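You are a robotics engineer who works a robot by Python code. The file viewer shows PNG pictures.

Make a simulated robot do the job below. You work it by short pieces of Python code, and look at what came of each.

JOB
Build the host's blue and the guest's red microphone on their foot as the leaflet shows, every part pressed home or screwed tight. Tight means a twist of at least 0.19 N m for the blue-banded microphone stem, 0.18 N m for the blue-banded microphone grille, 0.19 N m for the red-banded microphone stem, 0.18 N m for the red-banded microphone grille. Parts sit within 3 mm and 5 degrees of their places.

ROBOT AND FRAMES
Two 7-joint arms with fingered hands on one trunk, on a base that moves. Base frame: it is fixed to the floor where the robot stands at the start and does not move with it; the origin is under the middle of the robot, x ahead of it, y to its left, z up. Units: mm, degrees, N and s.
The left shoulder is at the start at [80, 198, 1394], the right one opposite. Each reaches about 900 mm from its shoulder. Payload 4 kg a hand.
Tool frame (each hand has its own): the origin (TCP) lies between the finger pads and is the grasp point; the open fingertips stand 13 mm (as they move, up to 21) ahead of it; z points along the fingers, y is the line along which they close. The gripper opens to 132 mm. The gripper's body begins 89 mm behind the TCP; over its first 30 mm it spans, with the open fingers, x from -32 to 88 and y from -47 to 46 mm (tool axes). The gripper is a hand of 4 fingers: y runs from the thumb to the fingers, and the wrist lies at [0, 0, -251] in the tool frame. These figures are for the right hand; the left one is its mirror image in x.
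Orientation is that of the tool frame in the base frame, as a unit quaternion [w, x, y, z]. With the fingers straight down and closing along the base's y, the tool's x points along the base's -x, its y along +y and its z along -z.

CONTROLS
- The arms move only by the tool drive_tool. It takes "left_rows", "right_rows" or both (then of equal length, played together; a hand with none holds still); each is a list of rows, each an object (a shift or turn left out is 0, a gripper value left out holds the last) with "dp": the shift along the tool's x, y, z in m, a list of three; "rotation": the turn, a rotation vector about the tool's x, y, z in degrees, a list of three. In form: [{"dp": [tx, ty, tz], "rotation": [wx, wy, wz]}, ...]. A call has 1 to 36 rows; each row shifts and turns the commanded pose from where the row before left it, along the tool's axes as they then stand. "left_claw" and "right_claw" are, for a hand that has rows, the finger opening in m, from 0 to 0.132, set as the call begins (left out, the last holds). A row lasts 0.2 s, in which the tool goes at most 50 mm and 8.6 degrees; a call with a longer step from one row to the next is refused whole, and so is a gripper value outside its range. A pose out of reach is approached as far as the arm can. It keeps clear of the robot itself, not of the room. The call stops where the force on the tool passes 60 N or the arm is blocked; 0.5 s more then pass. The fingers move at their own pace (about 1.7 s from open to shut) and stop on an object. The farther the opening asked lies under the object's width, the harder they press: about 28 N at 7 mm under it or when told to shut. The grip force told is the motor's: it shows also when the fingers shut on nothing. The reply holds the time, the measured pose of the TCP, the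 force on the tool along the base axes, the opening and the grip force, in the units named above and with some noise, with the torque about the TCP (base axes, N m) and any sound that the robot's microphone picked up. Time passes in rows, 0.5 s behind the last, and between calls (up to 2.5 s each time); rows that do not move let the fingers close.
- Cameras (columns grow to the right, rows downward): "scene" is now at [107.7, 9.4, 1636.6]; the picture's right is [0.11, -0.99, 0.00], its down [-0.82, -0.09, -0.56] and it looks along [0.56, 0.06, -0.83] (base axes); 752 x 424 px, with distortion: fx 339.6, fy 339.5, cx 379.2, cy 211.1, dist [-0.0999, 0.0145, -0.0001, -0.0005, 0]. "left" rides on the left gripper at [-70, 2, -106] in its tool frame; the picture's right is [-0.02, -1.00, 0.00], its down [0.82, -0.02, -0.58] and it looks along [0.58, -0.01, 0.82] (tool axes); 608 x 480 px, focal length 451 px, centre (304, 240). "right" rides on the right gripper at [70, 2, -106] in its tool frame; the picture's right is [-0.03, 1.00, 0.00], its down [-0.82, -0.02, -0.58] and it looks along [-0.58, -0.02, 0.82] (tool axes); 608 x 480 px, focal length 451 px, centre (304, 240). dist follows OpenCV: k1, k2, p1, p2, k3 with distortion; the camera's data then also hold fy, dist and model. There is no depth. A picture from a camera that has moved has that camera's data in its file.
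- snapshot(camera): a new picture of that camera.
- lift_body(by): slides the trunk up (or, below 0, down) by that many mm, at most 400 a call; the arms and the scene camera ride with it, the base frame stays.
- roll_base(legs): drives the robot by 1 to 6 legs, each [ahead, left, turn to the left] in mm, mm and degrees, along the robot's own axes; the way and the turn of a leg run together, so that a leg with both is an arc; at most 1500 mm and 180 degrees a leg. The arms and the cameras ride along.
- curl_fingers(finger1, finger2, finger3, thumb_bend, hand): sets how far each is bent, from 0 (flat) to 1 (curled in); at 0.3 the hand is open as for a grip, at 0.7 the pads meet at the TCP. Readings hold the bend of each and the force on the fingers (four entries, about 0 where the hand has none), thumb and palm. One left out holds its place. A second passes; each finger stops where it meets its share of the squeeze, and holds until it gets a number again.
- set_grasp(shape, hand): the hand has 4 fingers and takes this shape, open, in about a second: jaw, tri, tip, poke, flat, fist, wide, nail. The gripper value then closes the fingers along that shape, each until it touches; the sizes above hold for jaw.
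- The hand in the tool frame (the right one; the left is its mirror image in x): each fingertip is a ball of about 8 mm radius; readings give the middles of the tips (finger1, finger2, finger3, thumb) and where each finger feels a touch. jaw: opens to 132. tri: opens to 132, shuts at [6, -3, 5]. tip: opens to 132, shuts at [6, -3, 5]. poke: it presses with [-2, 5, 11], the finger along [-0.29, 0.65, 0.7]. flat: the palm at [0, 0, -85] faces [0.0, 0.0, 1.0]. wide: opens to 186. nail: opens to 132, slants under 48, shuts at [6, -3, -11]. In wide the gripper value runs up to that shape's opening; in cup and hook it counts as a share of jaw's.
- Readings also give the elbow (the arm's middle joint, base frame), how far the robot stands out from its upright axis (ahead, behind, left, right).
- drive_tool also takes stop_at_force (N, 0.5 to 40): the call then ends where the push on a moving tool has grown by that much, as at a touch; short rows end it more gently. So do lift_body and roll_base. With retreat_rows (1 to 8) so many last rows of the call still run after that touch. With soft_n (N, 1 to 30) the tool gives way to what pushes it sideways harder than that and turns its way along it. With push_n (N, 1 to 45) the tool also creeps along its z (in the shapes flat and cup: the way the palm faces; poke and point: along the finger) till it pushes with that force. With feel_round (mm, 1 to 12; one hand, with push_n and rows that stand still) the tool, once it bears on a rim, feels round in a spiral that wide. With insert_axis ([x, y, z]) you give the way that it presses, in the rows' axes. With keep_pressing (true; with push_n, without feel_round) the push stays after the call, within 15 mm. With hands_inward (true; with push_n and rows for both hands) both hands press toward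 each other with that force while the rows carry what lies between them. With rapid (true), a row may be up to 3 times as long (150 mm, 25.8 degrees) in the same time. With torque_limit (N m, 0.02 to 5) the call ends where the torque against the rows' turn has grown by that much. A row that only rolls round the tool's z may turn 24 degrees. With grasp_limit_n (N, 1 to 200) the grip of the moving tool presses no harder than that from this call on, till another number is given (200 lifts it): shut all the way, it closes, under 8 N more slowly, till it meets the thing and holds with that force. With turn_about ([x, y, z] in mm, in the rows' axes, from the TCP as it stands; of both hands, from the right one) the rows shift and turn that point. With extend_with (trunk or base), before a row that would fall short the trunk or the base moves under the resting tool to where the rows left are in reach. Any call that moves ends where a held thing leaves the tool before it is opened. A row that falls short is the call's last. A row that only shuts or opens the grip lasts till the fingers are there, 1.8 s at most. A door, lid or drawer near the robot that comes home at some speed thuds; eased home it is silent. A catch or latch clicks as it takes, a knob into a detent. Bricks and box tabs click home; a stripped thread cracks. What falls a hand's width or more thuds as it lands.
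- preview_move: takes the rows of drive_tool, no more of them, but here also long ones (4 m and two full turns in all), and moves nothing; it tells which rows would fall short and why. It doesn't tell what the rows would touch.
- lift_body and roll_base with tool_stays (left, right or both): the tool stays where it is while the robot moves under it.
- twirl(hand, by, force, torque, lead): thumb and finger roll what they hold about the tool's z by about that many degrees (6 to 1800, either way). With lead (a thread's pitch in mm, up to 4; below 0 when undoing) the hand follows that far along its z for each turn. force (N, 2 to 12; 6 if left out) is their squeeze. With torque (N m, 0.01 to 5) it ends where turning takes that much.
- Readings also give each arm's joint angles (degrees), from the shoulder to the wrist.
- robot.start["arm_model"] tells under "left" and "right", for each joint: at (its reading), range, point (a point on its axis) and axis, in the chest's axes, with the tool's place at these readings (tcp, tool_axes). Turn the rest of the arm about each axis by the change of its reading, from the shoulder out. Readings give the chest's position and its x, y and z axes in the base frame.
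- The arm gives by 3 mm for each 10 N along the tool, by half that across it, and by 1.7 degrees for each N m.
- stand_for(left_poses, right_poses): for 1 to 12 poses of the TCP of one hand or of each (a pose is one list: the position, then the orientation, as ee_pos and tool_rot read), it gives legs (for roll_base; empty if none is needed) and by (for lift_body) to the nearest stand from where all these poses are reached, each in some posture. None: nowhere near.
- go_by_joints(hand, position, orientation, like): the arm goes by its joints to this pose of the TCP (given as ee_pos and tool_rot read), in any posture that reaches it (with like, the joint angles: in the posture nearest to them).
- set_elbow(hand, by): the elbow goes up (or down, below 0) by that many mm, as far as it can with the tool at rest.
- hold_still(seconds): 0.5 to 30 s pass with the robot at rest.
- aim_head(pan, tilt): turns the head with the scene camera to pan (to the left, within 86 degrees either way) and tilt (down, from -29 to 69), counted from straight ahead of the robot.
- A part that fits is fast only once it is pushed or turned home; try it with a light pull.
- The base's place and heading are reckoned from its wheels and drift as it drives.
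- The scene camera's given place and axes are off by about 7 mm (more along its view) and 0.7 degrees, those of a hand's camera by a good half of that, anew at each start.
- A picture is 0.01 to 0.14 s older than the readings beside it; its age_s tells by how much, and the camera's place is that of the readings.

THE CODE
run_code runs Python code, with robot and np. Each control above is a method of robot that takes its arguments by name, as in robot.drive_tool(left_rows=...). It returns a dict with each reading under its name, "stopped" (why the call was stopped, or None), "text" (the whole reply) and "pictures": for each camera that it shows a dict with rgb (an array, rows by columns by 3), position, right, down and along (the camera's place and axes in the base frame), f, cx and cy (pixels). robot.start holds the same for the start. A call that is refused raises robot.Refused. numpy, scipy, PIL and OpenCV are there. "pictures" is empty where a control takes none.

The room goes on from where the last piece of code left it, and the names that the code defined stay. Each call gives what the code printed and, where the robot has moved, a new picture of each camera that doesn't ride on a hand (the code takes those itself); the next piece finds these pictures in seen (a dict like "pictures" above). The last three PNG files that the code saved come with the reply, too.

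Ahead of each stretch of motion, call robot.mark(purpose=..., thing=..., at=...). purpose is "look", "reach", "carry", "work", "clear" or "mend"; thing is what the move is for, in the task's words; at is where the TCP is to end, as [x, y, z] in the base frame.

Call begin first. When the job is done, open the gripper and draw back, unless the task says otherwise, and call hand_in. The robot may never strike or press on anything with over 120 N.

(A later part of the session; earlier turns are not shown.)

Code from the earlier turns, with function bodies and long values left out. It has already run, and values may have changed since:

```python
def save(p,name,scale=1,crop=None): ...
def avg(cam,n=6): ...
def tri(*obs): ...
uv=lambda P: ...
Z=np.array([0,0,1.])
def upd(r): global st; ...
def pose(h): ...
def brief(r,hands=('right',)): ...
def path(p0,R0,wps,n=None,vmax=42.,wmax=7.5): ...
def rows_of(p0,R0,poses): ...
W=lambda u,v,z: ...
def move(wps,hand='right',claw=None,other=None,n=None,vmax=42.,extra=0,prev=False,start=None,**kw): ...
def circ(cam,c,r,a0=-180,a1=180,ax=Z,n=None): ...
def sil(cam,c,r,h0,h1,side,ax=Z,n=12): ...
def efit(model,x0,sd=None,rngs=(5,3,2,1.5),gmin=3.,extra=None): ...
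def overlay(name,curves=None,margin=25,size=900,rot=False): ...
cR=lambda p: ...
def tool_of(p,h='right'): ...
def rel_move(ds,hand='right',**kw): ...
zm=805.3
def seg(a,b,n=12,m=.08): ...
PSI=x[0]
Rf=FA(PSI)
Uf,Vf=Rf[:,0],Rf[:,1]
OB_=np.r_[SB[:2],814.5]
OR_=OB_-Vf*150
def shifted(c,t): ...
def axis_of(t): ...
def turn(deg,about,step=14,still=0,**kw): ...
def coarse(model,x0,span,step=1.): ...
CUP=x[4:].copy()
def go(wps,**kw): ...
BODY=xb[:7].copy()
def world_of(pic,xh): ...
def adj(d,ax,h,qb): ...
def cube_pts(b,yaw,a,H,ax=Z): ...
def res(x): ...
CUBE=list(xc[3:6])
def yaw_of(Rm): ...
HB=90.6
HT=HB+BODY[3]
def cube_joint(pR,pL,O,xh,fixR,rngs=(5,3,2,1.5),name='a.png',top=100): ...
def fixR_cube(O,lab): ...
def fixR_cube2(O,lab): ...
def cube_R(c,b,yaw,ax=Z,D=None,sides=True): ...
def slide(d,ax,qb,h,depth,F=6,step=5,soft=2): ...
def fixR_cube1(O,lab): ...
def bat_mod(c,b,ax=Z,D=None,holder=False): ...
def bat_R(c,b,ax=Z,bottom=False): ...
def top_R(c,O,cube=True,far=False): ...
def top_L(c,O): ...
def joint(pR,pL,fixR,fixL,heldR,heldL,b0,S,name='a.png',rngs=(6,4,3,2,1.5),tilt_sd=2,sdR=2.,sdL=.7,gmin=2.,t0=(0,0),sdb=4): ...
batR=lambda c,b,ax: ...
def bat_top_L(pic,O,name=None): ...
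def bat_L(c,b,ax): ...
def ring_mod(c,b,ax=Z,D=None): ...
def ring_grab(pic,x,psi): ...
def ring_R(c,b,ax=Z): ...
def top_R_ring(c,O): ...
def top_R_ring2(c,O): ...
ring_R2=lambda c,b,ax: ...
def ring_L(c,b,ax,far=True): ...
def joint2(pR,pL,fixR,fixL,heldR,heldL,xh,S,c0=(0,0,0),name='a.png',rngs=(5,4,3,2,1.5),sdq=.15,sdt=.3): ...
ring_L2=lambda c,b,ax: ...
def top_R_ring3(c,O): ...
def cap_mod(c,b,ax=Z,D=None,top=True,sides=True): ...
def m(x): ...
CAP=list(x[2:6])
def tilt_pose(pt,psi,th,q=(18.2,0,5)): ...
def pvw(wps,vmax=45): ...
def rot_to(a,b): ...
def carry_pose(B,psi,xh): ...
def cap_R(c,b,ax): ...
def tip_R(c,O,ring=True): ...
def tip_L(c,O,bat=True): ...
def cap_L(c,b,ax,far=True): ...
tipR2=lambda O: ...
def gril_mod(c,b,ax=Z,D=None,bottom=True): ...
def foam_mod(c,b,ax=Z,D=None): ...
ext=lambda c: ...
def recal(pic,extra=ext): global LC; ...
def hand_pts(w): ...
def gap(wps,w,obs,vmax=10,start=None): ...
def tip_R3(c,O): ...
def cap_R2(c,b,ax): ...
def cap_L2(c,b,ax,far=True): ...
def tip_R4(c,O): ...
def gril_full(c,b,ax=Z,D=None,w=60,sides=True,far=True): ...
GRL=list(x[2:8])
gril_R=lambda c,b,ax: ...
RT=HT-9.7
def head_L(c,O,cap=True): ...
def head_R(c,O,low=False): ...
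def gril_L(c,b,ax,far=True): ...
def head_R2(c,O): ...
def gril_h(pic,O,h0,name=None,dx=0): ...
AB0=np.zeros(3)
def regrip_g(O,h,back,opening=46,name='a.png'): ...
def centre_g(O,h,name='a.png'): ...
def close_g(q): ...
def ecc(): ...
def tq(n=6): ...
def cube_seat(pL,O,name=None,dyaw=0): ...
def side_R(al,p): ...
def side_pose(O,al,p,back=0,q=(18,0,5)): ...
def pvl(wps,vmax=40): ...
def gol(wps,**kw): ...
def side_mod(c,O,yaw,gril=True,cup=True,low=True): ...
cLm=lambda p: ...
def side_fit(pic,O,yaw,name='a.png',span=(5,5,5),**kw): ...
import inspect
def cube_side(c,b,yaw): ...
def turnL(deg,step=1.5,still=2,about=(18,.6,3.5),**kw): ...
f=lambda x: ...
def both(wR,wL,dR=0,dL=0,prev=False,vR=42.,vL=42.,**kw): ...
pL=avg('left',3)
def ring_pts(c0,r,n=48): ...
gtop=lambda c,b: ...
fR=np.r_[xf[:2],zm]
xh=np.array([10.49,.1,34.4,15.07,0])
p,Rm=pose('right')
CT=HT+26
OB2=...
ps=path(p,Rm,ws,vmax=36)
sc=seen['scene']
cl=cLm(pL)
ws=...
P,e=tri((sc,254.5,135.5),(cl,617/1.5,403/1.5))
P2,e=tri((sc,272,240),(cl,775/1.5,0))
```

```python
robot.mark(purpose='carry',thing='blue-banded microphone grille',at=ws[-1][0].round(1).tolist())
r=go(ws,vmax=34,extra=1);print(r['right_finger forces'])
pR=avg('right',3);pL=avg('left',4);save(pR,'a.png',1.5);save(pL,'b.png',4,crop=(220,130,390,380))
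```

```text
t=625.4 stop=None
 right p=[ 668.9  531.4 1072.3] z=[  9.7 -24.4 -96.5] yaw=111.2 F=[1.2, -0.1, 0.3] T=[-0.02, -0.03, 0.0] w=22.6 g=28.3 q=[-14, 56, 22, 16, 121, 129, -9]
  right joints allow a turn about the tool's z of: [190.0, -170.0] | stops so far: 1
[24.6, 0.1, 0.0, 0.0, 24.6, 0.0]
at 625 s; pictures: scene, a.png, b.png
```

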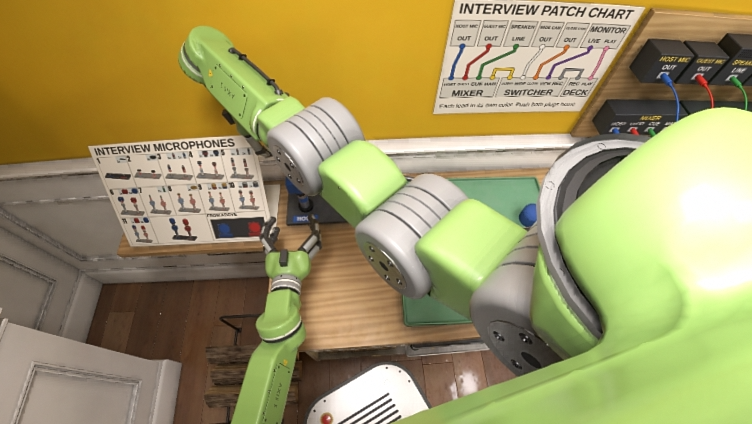

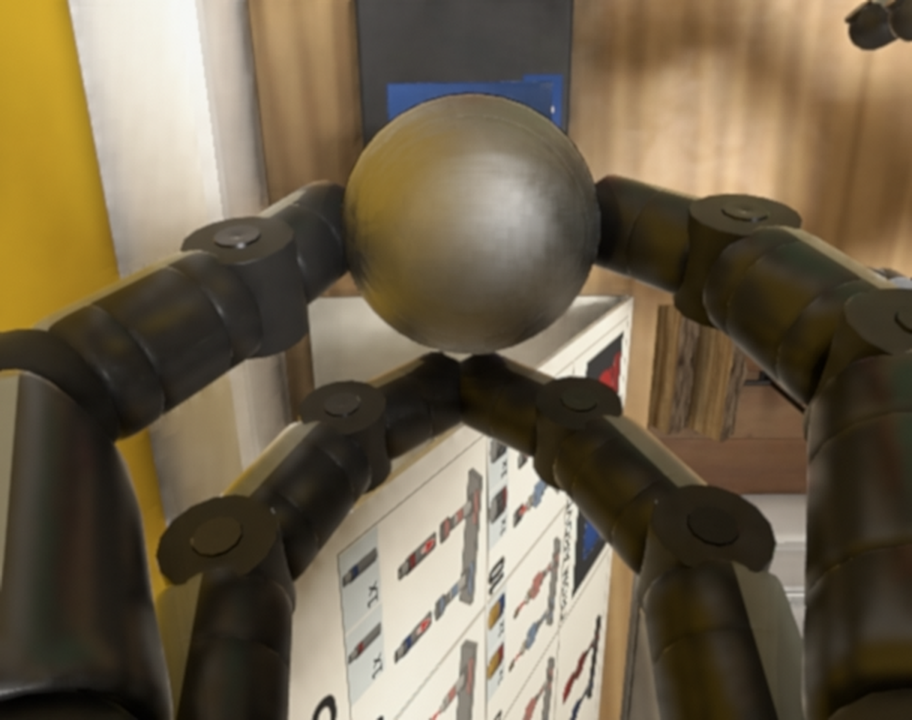

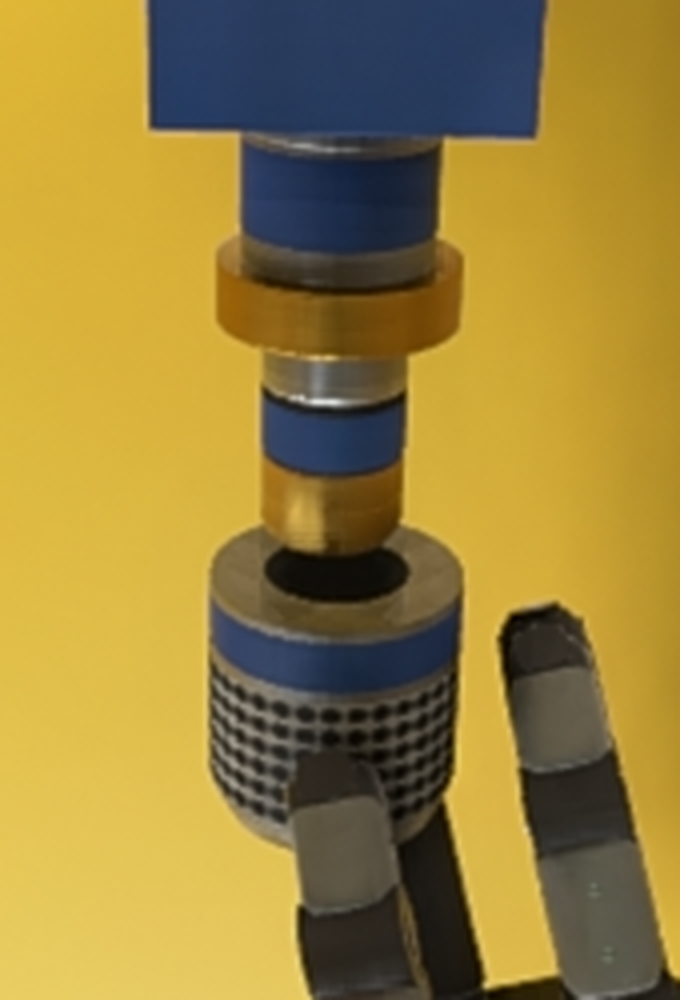

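```python
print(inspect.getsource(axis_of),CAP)
def ringax(c0,r,ax,n=48):
    e1=np.cross(Vf,ax);e1/=np.linalg.norm(e1);e2=np.cross(ax,e1);a=np.linspace(0,2*np.pi,n,endpoint=False)
    return c0+r*(np.outer(np.cos(a),e1)+np.outer(np.sin(a),e2))
def fixL_side(c,O,cap=True,yaw=-.2):
    a,H,r=CUBE;P=cube_pts(O+Z*108.75,PSI+yaw,a,H);b=O+Z*HB;ro=BODY[0];t=O+Z*HT
    o=[(c,seg(P(-1,-1,0),P(-1,1,0))),(c,seg(P(-1,-1,1),P(-1,1,1)))]+[(c,seg(P(-1,j,0),P(-1,j,1))) for j in(1,-1)]
    o+=[(c,circ(c,b+Z*BODY[6],ro,-55,55))]+[(c,sil(c,b,ro,68,77,s,n=10)) for s in(1,-1)]+[(c,sil(c,O+Z*69.8,CUP[0],22,34,s)) for s in(1,-1)]
    if cap: o+=[(c,sil(c,t,11.3,2,cap if cap>1 else 20,s,n=16)) for s in(1,-1)]+[(c,circ(c,t+Z*CAP[2],11.3,-55,55))]
    return o
def fixR_cube(c,O,yaw=-.2):
    a,H,r=CUBE;P=cube_pts(O+Z*108.75,PSI+yaw,a,H)
    return [(c,seg(P(-1,-1,1),P(.5,-1,1)) ),(c,seg(P(-.4,-1,1),P(1,-1,1)))]+[(c,seg(P(i,-.95,1),P(i,-.6,1))) for i in(1,-1)]
def gL2(c,b,ax,bore=True):
    r,h0,hb,hm,r2,h2=GRL
    o=[(c,sil(c,b,r,1,hm-2,s,ax=ax,n=24)) for s in(1,-1)]+[(c,circ(c,b+ax*hb,r,-60,60,ax=ax))]+[(c,circ(c,b+ax*.5,r-.3,s*100,s*135,ax=ax)) for s in(1,-1)]
    if bore: o+=[(c,circ(c,b,11.9,-100,100,ax=ax))]
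    return o
def jointG(pR,pL,O,xh,S,cap=True,bore=True,name='a.png',useR=True):
    c1,c2=cR(pR),cLm(pL);b0,t0=world_of(pR,xh)
    fl=lambda x:fixL_side(shifted(c2,x),O,cap)
    xl=coarse(fl,np.zeros(3),(5,4,4));xl=efit(fl,xl,sd=[4]*3,rngs=(3,2,1.5),gmin=2);print('camL',Rf.T@xl,efit.q)
    fr=lambda x:fixR_cube(shifted(c1,x),O)
    xr=coarse(fr,np.zeros(3),(3,3,2));xr=efit(fr,xr,sd=[3,3,1],rngs=(3,2,1.5),gmin=1.5);print('camR',Rf.T@xr,efit.q)
    def m(x):
        a,b=shifted(c1,x[:3]),shifted(c2,x[3:6]);ax=axis_of(x[9:11]);bb=b0+x[:3]+Rf@x[6:9]
        return fixR_cube(a,O)+fixL_side(b,O,cap)+[(a,ringax(bb+ax*GRL[3],GRL[0]-.1,ax))]+gL2(b,bb,ax,bore)
    x0=np.r_[xr,xl,0,0,0,t0]
    x=efit(m,x0,sd=[1.5]*3+[1.5]*3+[.3,1.5,1]+[.4,3],rngs=(5,4,3,2,1.5),gmin=1.5)
    d=b0+x[:3]+Rf@x[6:9]-S;print('camR',Rf.T@x[:3],'camL',Rf.T@x[3:6],'slip',x[6:9],'| held rel. (u,v,z):',Rf.T@d,'tilt',x[9:11],'tool tilt',t0,efit.q);overlay(name,size=800)
    return d,axis_of(x[9:11])
d,ax=jointG(pR,pL,OB_,xh,OB_+Z*CT)
```

```text
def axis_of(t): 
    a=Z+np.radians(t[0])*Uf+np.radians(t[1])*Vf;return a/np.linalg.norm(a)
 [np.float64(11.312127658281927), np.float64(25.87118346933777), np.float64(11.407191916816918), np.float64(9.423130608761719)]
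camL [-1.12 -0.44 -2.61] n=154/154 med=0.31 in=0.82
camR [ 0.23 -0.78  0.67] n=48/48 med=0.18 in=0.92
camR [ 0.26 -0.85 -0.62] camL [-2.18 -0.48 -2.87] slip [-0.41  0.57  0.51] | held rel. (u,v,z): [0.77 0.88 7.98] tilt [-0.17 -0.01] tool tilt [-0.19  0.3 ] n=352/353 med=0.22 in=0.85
at 625 s; pictures: a.png
```

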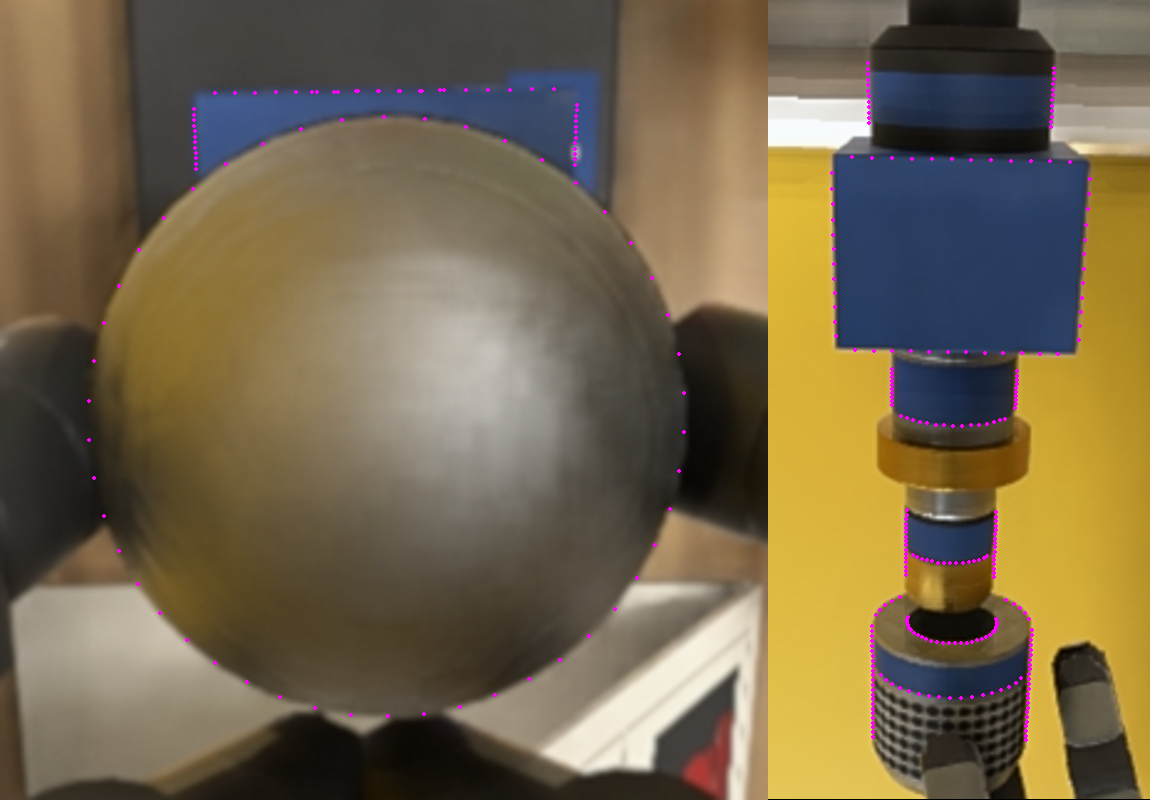

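```python
e=adj(d,ax,1.5,xh[:3])
robot.mark(purpose='carry',thing='blue-banded microphone grille',at=e[0].round(1).tolist())
r=move([e],n=3,extra=1,stop_at_force=3)
pR=avg('right',3);pL=avg('left',6);save(pL,'b.png',7,crop=(260,215,350,320))
d,ax=jointG(pR,pL,OB_,xh,OB_+Z*CT)
```

```text
t=626.7 stop=None
 right p=[ 669.4  528.8 1064.4] z=[  9.4 -24.5 -96.5] yaw=111.1 F=[0.7, 0.7, -1.0] T=[0.0, -0.03, 0.06] w=22.6 g=27.9 q=[-14, 55, 22, 16, 122, 129, -9]
  right joints allow a turn about the tool's z of: [190.0, -170.0] | stops so far: 1
camL [-1.2  -0.41 -2.62] n=153/154 med=0.31 in=0.78
camR [ 0.93 -0.47  0.47] n=47/48 med=0.13 in=0.83
camR [ 0.93 -0.54 -0.12] camL [-1.34 -0.37 -2.65] slip [-0.51  0.39  0.53] | held rel. (u,v,z): [ 0.31 -1.25  0.17] tilt [0.15 0.31] tool tilt [-0.02  0.35] n=349/353 med=0.26 in=0.85
at 627 s; pictures: scene, b.png, a.png
```

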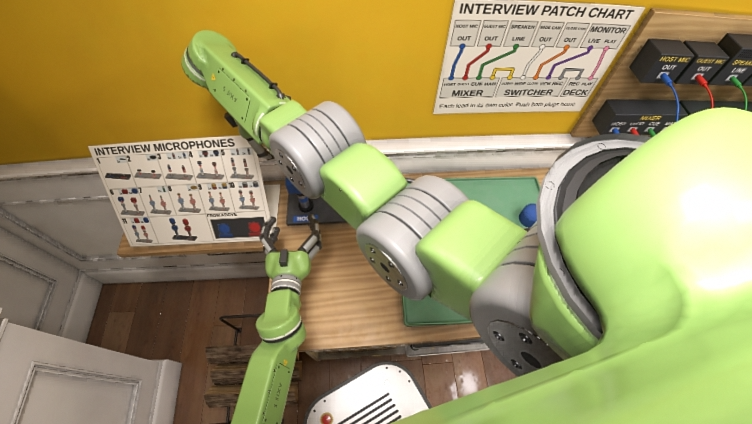

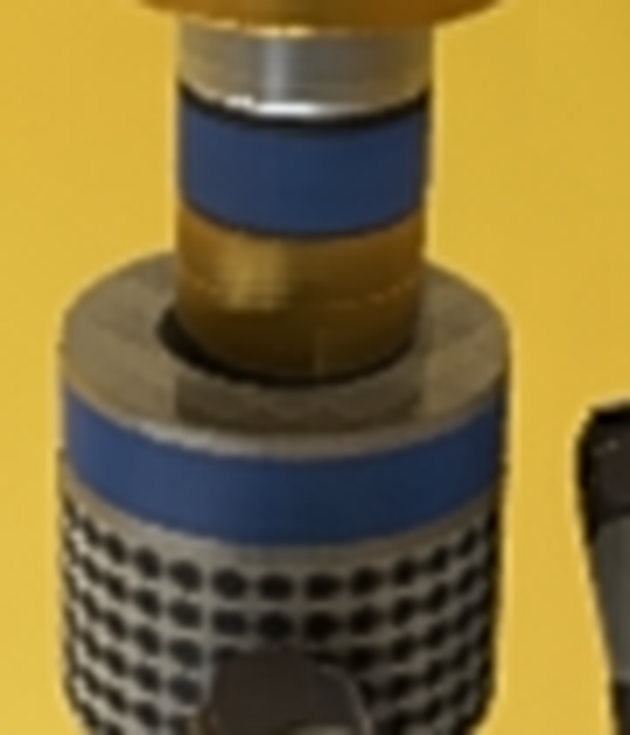

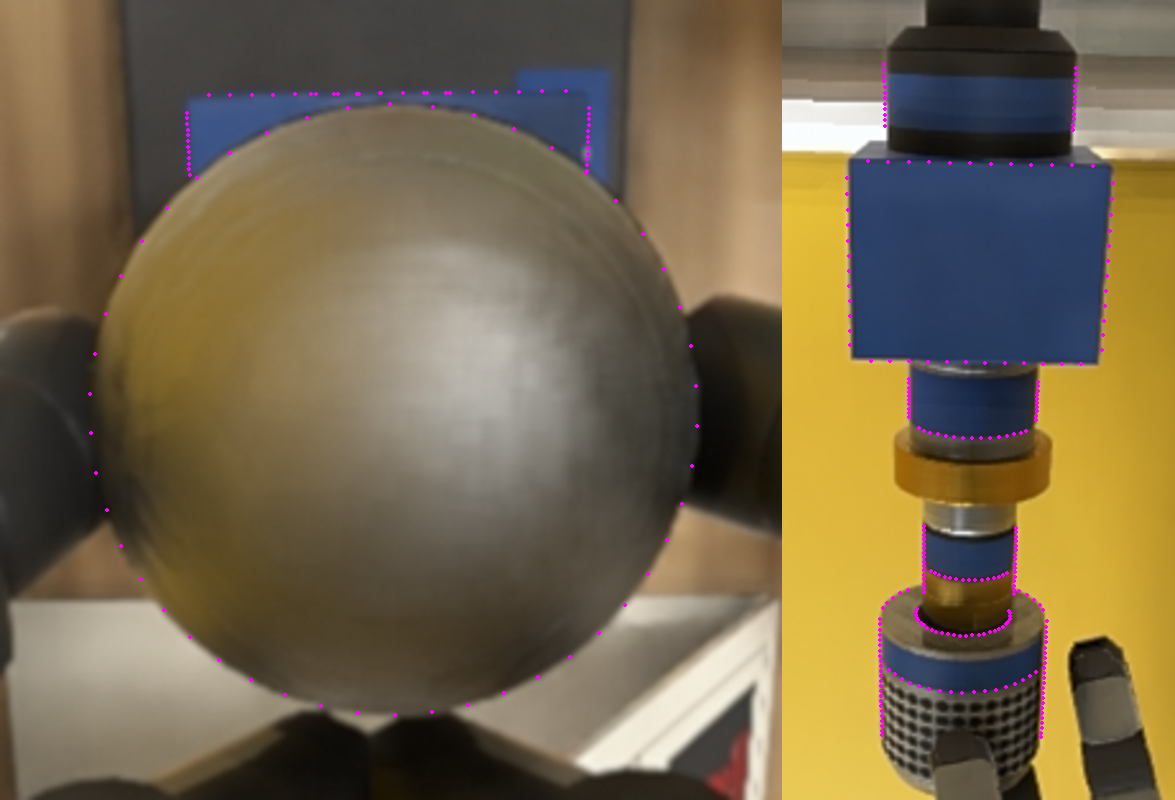

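```python
sh=Vf*1.0-Uf*.2
r=rel_move([sh+Z*.5,[0,0,0],-Z*2,-Z*2,-Z*3,-Z*3],stop_at_force=2.5)
pR=avg('right',3);pL=avg('left',6);save(pL,'b.png',7,crop=(260,215,350,320))
d,ax=jointG(pR,pL,OB_,xh,OB_+Z*CT,cap=12)
```

```text
t=628.3 stop=None
 right p=[ 668.9  528.7 1055.4] z=[  9.6 -24.6 -96.5] yaw=111.0 F=[-0.1, 0.3, -0.3] T=[0.04, 0.02, 0.0] w=22.6 g=28.4 q=[-14, 56, 19, 17, 123, 127, -7]
  right joints allow a turn about the tool's z of: [180.0, -170.0] | stops so far: 1
camL [-1.28 -0.46 -2.7 ] n=154/154 med=0.30 in=0.82
camR [ 0.13  0.75 -0.31] n=48/48 med=0.10 in=0.98
camR [ 0.13  0.69 -0.78] camL [-1.48 -0.43 -2.74] slip [-0.52  0.6   0.45] | held rel. (u,v,z): [ 0.18  0.05 -9.14] tilt [ 0.16 -0.09] tool tilt [-0.05  0.27] n=352/353 med=0.23 in=0.89
at 628 s; pictures: scene, b.png, a.png
```

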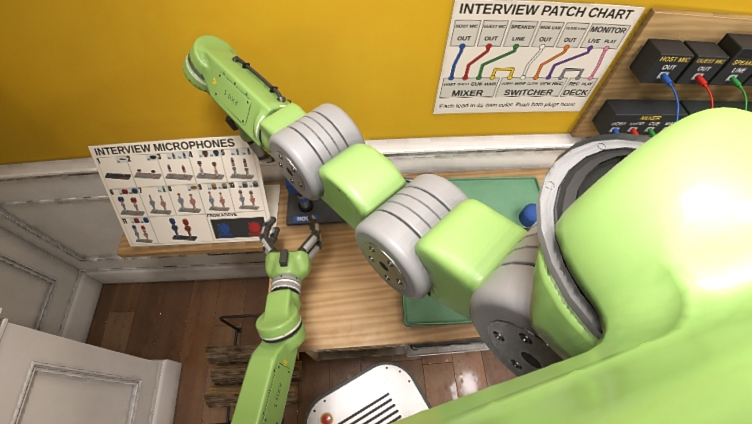

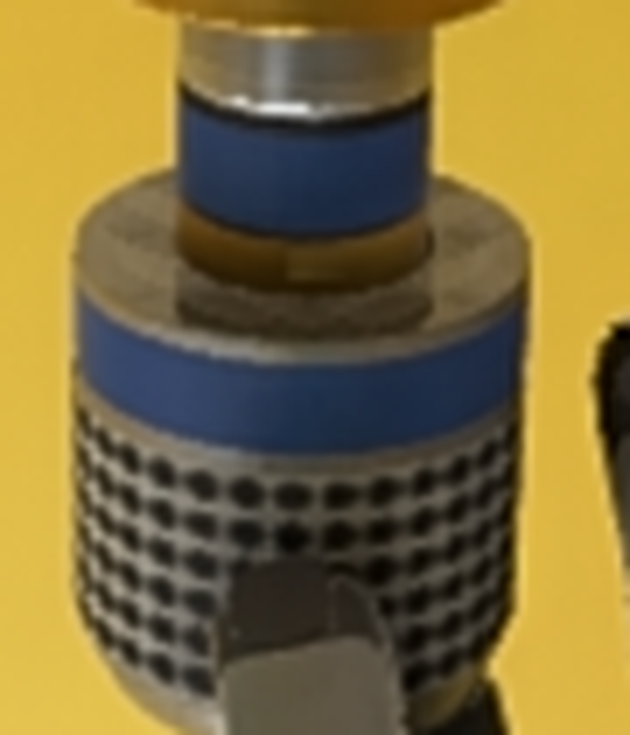

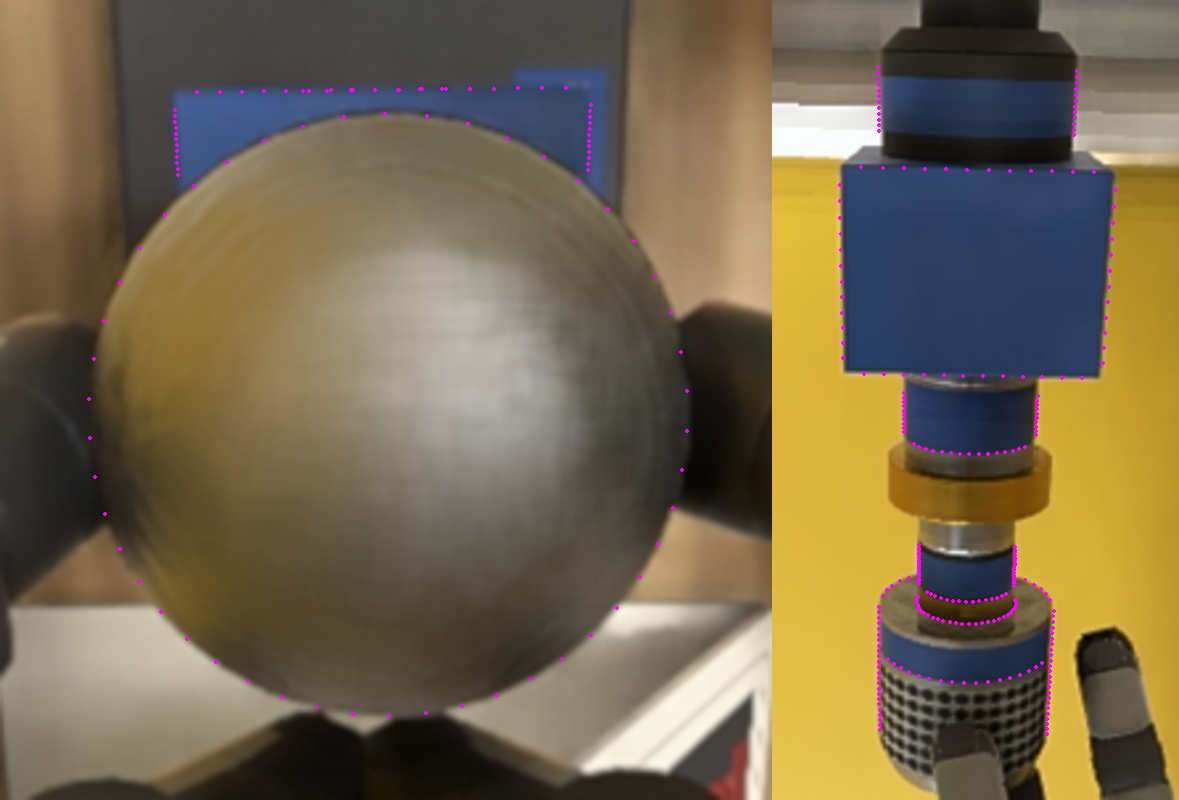

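```python
z0=pose('right')[0][2]
r=rel_move([-Z*4]*5+[-Z*2]*3,stop_at_force=2.5);print('down',z0-pose('right')[0][2])
pR=avg('right',3);pL=avg('left',6);save(pL,'b.png',7,crop=(260,185,350,300))
def gh(pL,O,h0,name='a.png',yaw=-.2):
    c2=cLm(pL);r,h0_,hb,hm,r2,h2=GRL
    fl=lambda x:fixL_side(shifted(c2,x),O,False,yaw)
    xl=coarse(fl,np.zeros(3),(5,4,4));xl=efit(fl,xl,sd=[4]*3,rngs=(3,2,1.5),gmin=2);c=shifted(c2,xl)
    def m(x):
        b=O+Z*(RT+x[0])+Vf*x[1];return [(c,sil(c,b,r,1,14,s,n=10)) for s in(1,-1)]+[(c,circ(c,b+Z*hb,r,-60,60))]
    x=coarse(m,[h0,0],(3,1),.5);x=efit(m,x,sd=[3,1],rngs=(2,1.5),gmin=2);print('grille over ring %.2f side %.2f'%tuple(x),'cam',Rf.T@xl,efit.q)
    if name: overlay(name,fl(xl)+m(x),size=700)
    return x[0]
gh(pL,OB_,3)
```

```text
t=630.6 stop=stopped in row 8 (right hand): the force on the tool changed by as much as was asked; the commanded pose now lies on the row's line, as far along as the tool got
 right p=[ 668.6  529.9 1031.2] z=[  9.5 -25.  -96.3] yaw=111.2 F=[0.0, -0.5, 0.0] T=[-0.01, 0.01, -0.02] w=22.7 g=27.9 q=[-14, 59, 12, 18, 126, 122, -4]
  right joints allow a turn about the tool's z of: [180.0, -170.0] | stops so far: 1 | stopped in row 8 (right hand): the force on the tool changed by as much as was asked; the commanded pose now lies on the row's line, as far along as the tool got
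down 24.200000000000045
grille over ring 2.79 side -0.15 cam [-2.18 -0.65 -2.94] n=37/37 med=0.16 in=0.97
at 631 s; pictures: scene, b.png, a.png
```

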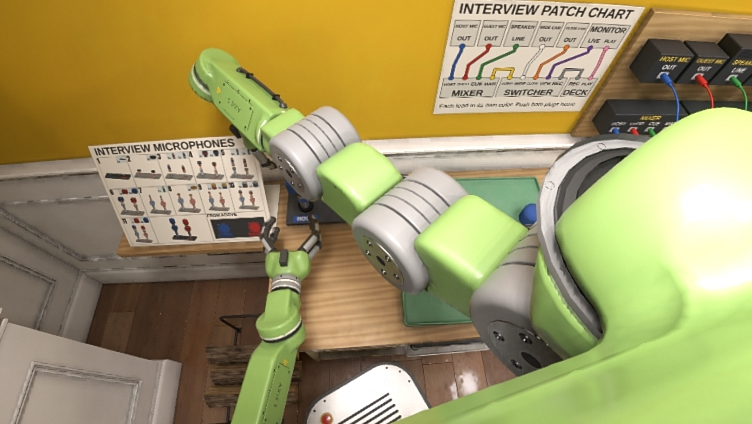

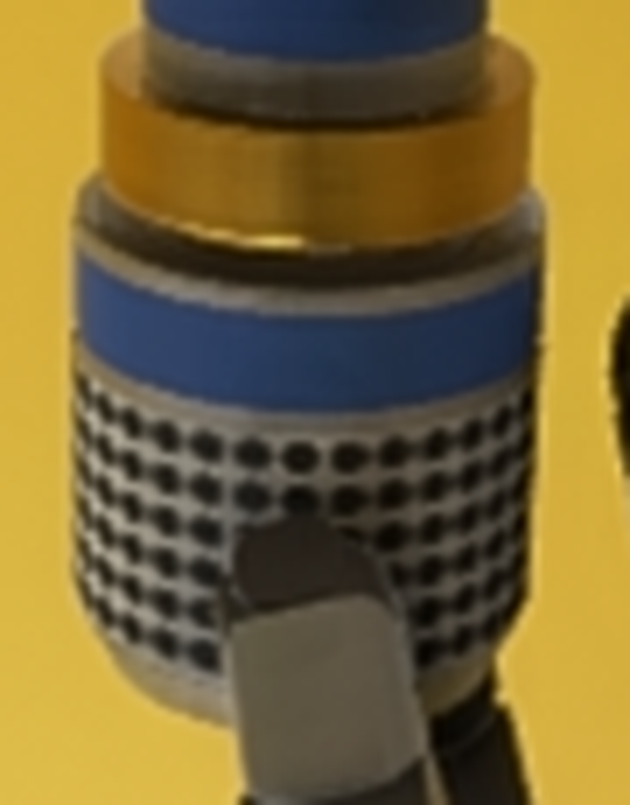

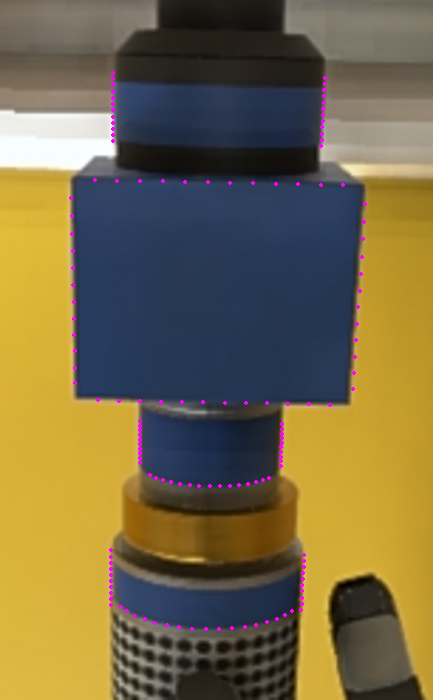

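```python
p,Rm=pose('right');b=p+Rm@xh[:3]+Rf@np.array([-.4,.3,.4]);print(uv(b),uv(OB_+Z*(RT+2.8)))
N=15;ps=[(p,Rm)]*3
for i in range(1,N+1):
    s=i/N;s2=min(1,s*1.4);s2=s2*s2*(3-2*s2)
    sp=(i-.5)/(N-1) if i<N else 1
    ps.append(tilt_pose(b+Z*(30.4-6.4*s2),90+110*sp,-15.07*(1-s2),q=(18.4*(1-s2)-.4*s2,.3*s2,5)))
ps+=[ps[-1]]
rows=rows_of(p,Rm,ps);print(max(np.linalg.norm(x['rotation']) for x in rows),robot.preview_move(right_rows=rows)['text'][:200])
```

```text
[ 814.82  231.82 1001.27] [ 816.5   230.2  1000.78]
8.133074418792225 every row is in reach
right fingertips at the last pose, as now bent (base frame): [[705.0, 505.0, 1026.0], [663.0, 498.0, 1025.0], [657.0, 505.0, 1025.0], [672.0, 543.0, 1026.0]]
at 631 s; pictures: scene
```

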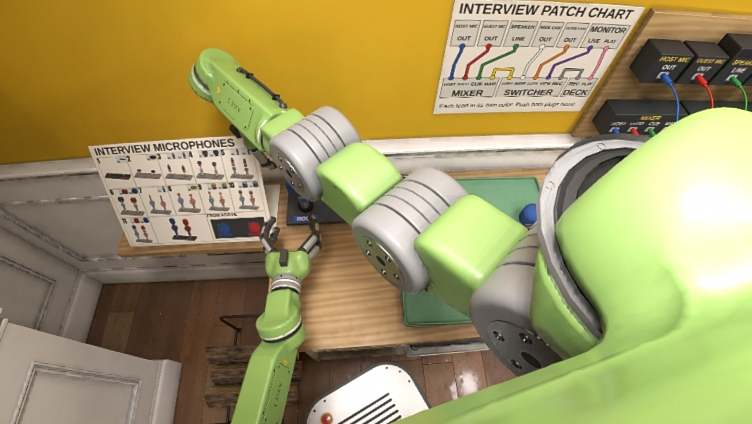

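```python
ps=[(p,Rm)]*4;b1=np.r_[(OB_[:2]*.6+b[:2]*.4),b[2]]
for i in range(1,N+1):
    s=i/N;s2=min(1,s*1.3);s2=s2*s2*(3-2*s2)
    sp=(i-.5)/(N-1) if i<N else 1
    ps.append(tilt_pose(b+(b1-b)*s2+Z*(30.4-6.4*s2),90+110*sp,-15.07*(1-s2),q=(18.4*(1-s2)-.4*s2,.3*s2,5)))
ps+=[ps[-1]]
robot.mark(purpose='reach',thing='blue-banded microphone grille (four-finger grip for screwing)',at=ps[-1][0].round(1).tolist())
r=upd(robot.drive_tool(right_rows=rows_of(p,Rm,ps),right_claw=.056,stop_at_force=5));brief(r)
q=centre_g(OB_,2.8)
```

```text
t=637.1 stop=None
 right p=[ 677.   512.1 1030.9] z=[  -0.4    0.  -100. ] yaw=-138.5 F=[-0.1, 0.1, -0.5] T=[0.02, 0.01, 0.0] w=55.8 g=0.1 q=[-7, 32, 46, 18, 140, 119, -118]
  right joints allow a turn about the tool's z of: [300.0, -50.0] | stops so far: 1
grip point in tool [-2.7   0.1   5.03] n=71/72 med=0.27 in=0.75
at 637 s; pictures: scene, a.png
```

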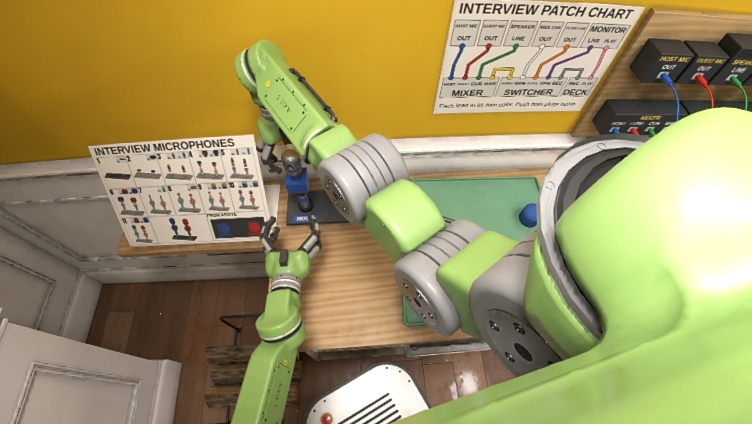

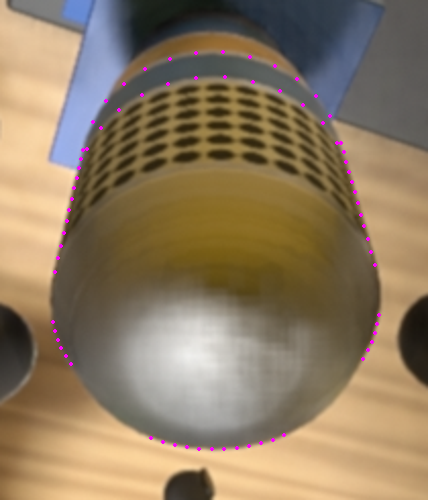

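```python
r=close_g(q)
print(robot.preview_move(right_rows=[{'dp':[0,0,0],'rotation':[0,0,10]}]*28)['text'].split('\n')[0])
```

```text
t=638.9 stop=None
 right p=[ 674.4  510.4 1029.7] z=[  -0.4    0.  -100. ] yaw=-138.5 F=[-0.2, 0.3, 0.8] T=[0.0, -0.03, -0.01] w=22.8 g=28.3 q=[-7, 31, 47, 18, 140, 119, -118]
  right joints allow a turn about the tool's z of: [300.0, -50.0] | stops so far: 1
  ff [3.8, 4.3, 3.9, 0.1, 4.5, 0.0]
every row is in reach
at 639 s; pictures: scene
```

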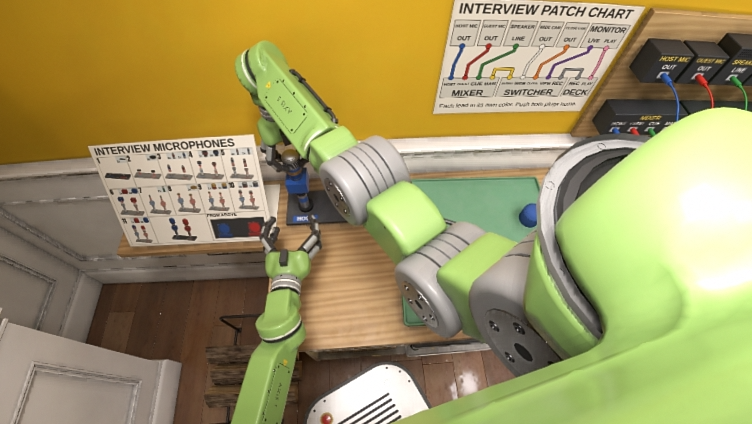

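```python
robot.mark(purpose='work',thing='blue-banded microphone grille',at=[674.4,510.4,1029])
y0=yaw_of(pose('right')[1]) if 'yaw_of' in globals() else None
r=turn(280,AB0,step=10,push_n=2.5,torque_limit=.12,soft_n=1.2)
pL=avg('left',4);h=gh(pL,OB_,2)
def cube_yawL(pL,O,y0=0,name=None):
    c=cLm(pL);f=lambda x:cube_side(c,x[:3],x[3])
    x=coarse(f,np.r_[O+Z*111+Uf*2,y0],(4,3,3));x=efit(f,x,sd=[4,4,4,5],rngs=(5,3,2,1.5),gmin=2);print('cube',Rf.T@(x[:3]-O),'yaw %.1f'%x[3],efit.q)
    if name: overlay(name,size=500)
    return x[3]
cube_yawL(pL,OB_)
```

```text
t=645.0 stop=None
 right p=[ 678.3  510.3 1027.9] z=[  -0.1    0.3 -100. ] yaw=-58.8 F=[-0.2, -2.2, 0.6] T=[-0.09, -0.03, 0.01] w=22.2 g=28.2 q=[-7, 41, 11, 55, 129, 136, 151]
  right joints allow a turn about the tool's z of: [20.0, -340.0] | stops so far: 1
  axial torque 0.010 axis at [ 678.3  510.3 1027.9] [25.0, 29.2, 26.1, 0.1, 30.1, 0.0]
grille over ring 2.13 side 0.11 cam [-2.77 -0.65 -3.05] n=37/37 med=0.11 in=0.95
cube [  3.48   0.65 111.62] yaw -0.0 n=72/72 med=0.16 in=0.94
at 645 s; pictures: scene, a.png
```

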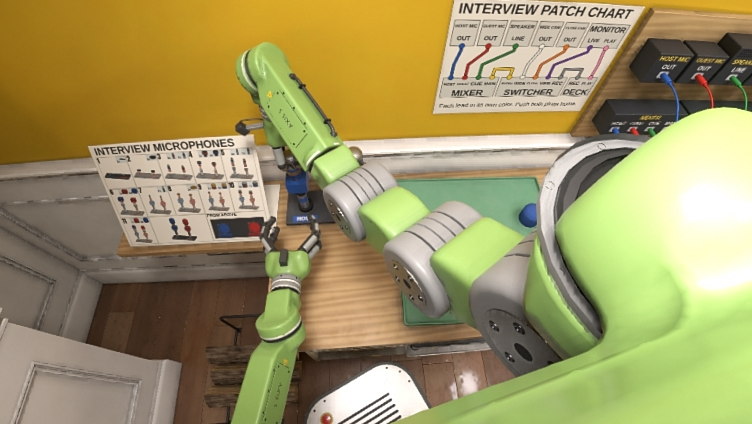

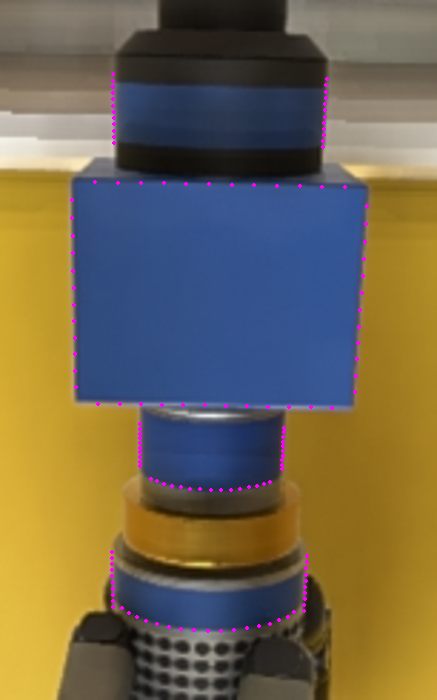

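```python
q=regrip_g(OB_,2.0,300);r=close_g(q)
t=robot.preview_move(right_rows=[{'dp':[0,0,0],'rotation':[0,0,10]}]*30)['text'].split('\n')[0];print(t)
assert t.startswith('every') and min(r['right_finger forces'][i] for i in(0,1,2,4))>1
r=turn(300,AB0,step=10,push_n=2.5,torque_limit=.12,soft_n=1.2)
pL=avg('left',4);h=gh(pL,OB_,1.2);cube_yawL(pL,OB_)
```

```text
t=649.6 stop=None
 right p=[ 675.9  511.4 1027.4] z=[  -0.3   -0.2 -100. ] yaw=-118.4 F=[-0.1, -0.5, -0.2] T=[0.02, 0.0, -0.01] w=46.9 g=0.1 q=[-7, 32, 45, 18, 140, 118, -138]
  right joints allow a turn about the tool's z of: [320.0, -40.0] | stops so far: 1
grip point in tool [-2.67 -0.76  2.84] n=70/72 med=0.29 in=0.71
t=651.9 stop=None
 right p=[ 673.5  510.8 1028. ] z=[   0.5   -0.1 -100. ] yaw=-118.5 F=[0.4, 2.4, -1.1] T=[0.04, -0.02, 0.03] w=21.5 g=20.6 q=[-8, 30, 48, 19, 139, 119, -138]
  right joints allow a turn about the tool's z of: [320.0, -30.0] | stops so far: 1
  ff [20.2, 16.5, 16.3, 0.1, 16.2, 0.0]
every row is in reach
t=658.4 stop=None
 right p=[ 675.8  511.1 1026. ] z=[   0.    0. -100.] yaw=-58.8 F=[0.1, -2.3, 3.1] T=[0.05, -0.05, 0.03] w=21.4 g=27.9 q=[-7, 42, 9, 56, 129, 136, 151]
  right joints allow a turn about the tool's z of: [20.0, -340.0] | stops so far: 1
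  axial torque 0.030 axis at [ 675.8  511.1 1026. ] [29.6, 28.8, 29.3, 0.1, 28.8, 0.0]
grille over ring 1.35 side 0.23 cam [-2.51 -0.66 -2.89] n=37/37 med=0.12 in=0.95
cube [  3.29   0.65 111.66] yaw 0.0 n=72/72 med=0.16 in=0.89
at 658 s; pictures: scene, a.png
```

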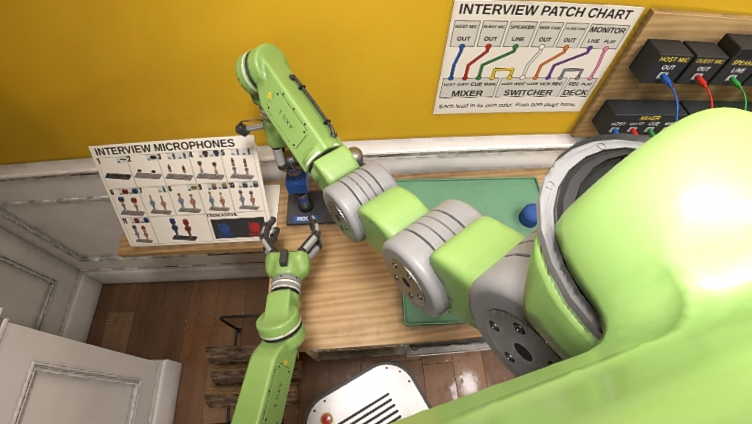

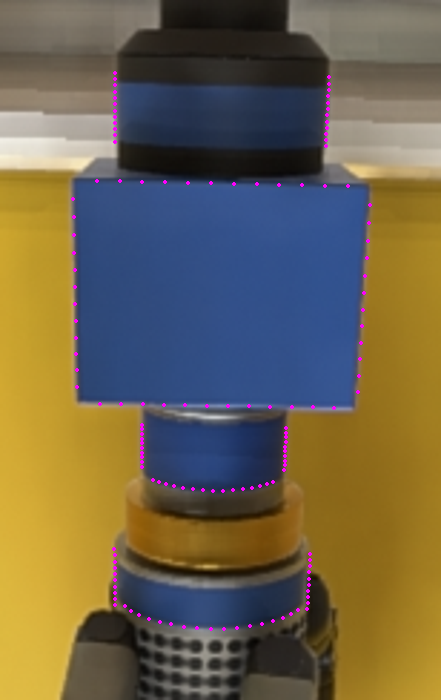

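```python
q=regrip_g(OB_,1.3,300);r=close_g(q)
t=robot.preview_move(right_rows=[{'dp':[0,0,0],'rotation':[0,0,10]}]*30)['text'].split('\n')[0];print(t)
assert t.startswith('every') and min(r['right_finger forces'][i] for i in(0,1,2,4))>1
r=turn(300,AB0,step=10,push_n=2.5,torque_limit=.11,soft_n=1.2)
pL=avg('left',4);h=gh(pL,OB_,.5);cube_yawL(pL,OB_)
```

```text
t=663.6 stop=None
 right p=[ 676.   510.2 1025.3] z=[   0.2    0.1 -100. ] yaw=-118.7 F=[0.0, -0.4, -0.2] T=[0.0, 0.0, 0.0] w=47.8 g=0.0 q=[-7, 31, 43, 23, 139, 120, -139]
  right joints allow a turn about the tool's z of: [320.0, -40.0] | stops so far: 1
grip point in tool [-1.24 -0.91  1.11] n=71/72 med=0.20 in=0.76
t=666.0 stop=None
 right p=[ 674.3  509.5 1027. ] z=[   0.3    0.2 -100. ] yaw=-118.5 F=[0.8, 1.3, -2.5] T=[0.07, -0.06, 0.06] w=21.0 g=21.7 q=[-8, 30, 44, 23, 138, 121, -139]
  right joints allow a turn about the tool's z of: [320.0, -40.0] | stops so far: 1
  ff [20.3, 17.2, 16.5, 0.0, 16.4, 0.0]
every row is in reach
t=672.5 stop=None
 right p=[ 676.9  511.8 1025.2] z=[   0.1    0.2 -100. ] yaw=-58.7 F=[0.2, 0.4, 3.5] T=[-0.01, -0.03, 0.04] w=21.2 g=27.5 q=[-7, 42, 8, 58, 129, 136, 151]
  right joints allow a turn about the tool's z of: [20.0, -340.0] | stops so far: 1
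  axial torque 0.040 axis at [ 676.9  511.8 1025.2] [29.5, 28.7, 28.6, 0.1, 29.3, 0.0]
grille over ring 0.55 side 0.16 cam [-2.53 -0.68 -2.81] n=37/37 med=0.12 in=0.95
cube [  3.31   0.71 111.57] yaw 0.1 n=72/72 med=0.17 in=0.89
at 672 s; pictures: scene, a.png
```

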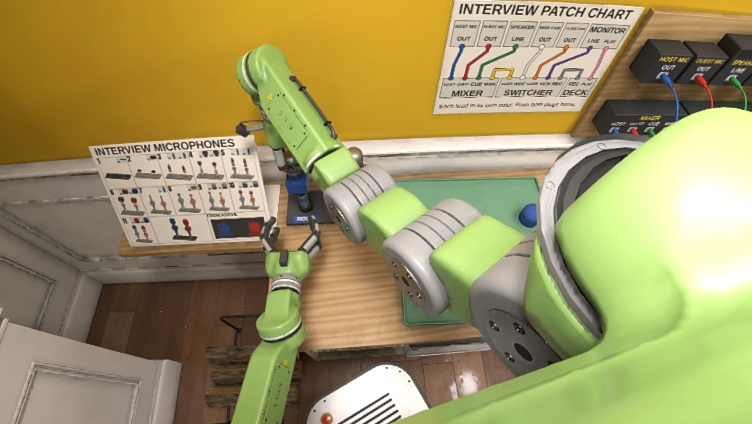

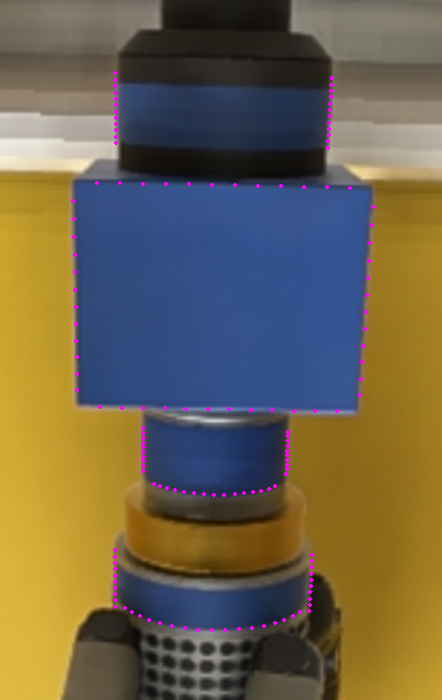

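```python
qL,xL=side_fit(pL,OB_,0,gril=False,name='b.png')
tpL,tRL=tool_of(pL,'left');pl,Rl=pose('left');off=pl-tpL
tg=side_pose(xL[:3]+off,-.8,12,0,q=(17.5,-.3,5.5));print(uv(tg[0]),off)
back=300;n=int(np.ceil(back/23));w=np.ones(n+1);w[0]=w[-1]=.5;w=w/w.sum()*back
rowsR=[{'dp':[0,0,0]}]*2+[{'dp':[0,0,0],'rotation':[0,0,-float(a)]} for a in w]+[{'dp':[0,0,0]}]
ps=path(pl,Rl,[tg],n=len(rowsR)-3);ps=[(pl,Rl)]*2+ps+[ps[-1]]
rowsL=rows_of(pl,Rl,ps)
print(robot.preview_move(left_rows=rowsL,right_rows=rowsR)['text'].split('\n')[0])
```

```text
seen [2.42 0.78 2.57] cube yaw 0.31268933934611215 grip point in left tool [ 47.85   1.07 136.32] n=137/137 med=0.21 in=0.82
[809.44 230.11 960.  ] [-0.19 -0.79 -1.6 ]
every row is in reach
at 672 s; pictures: scene, b.png
```

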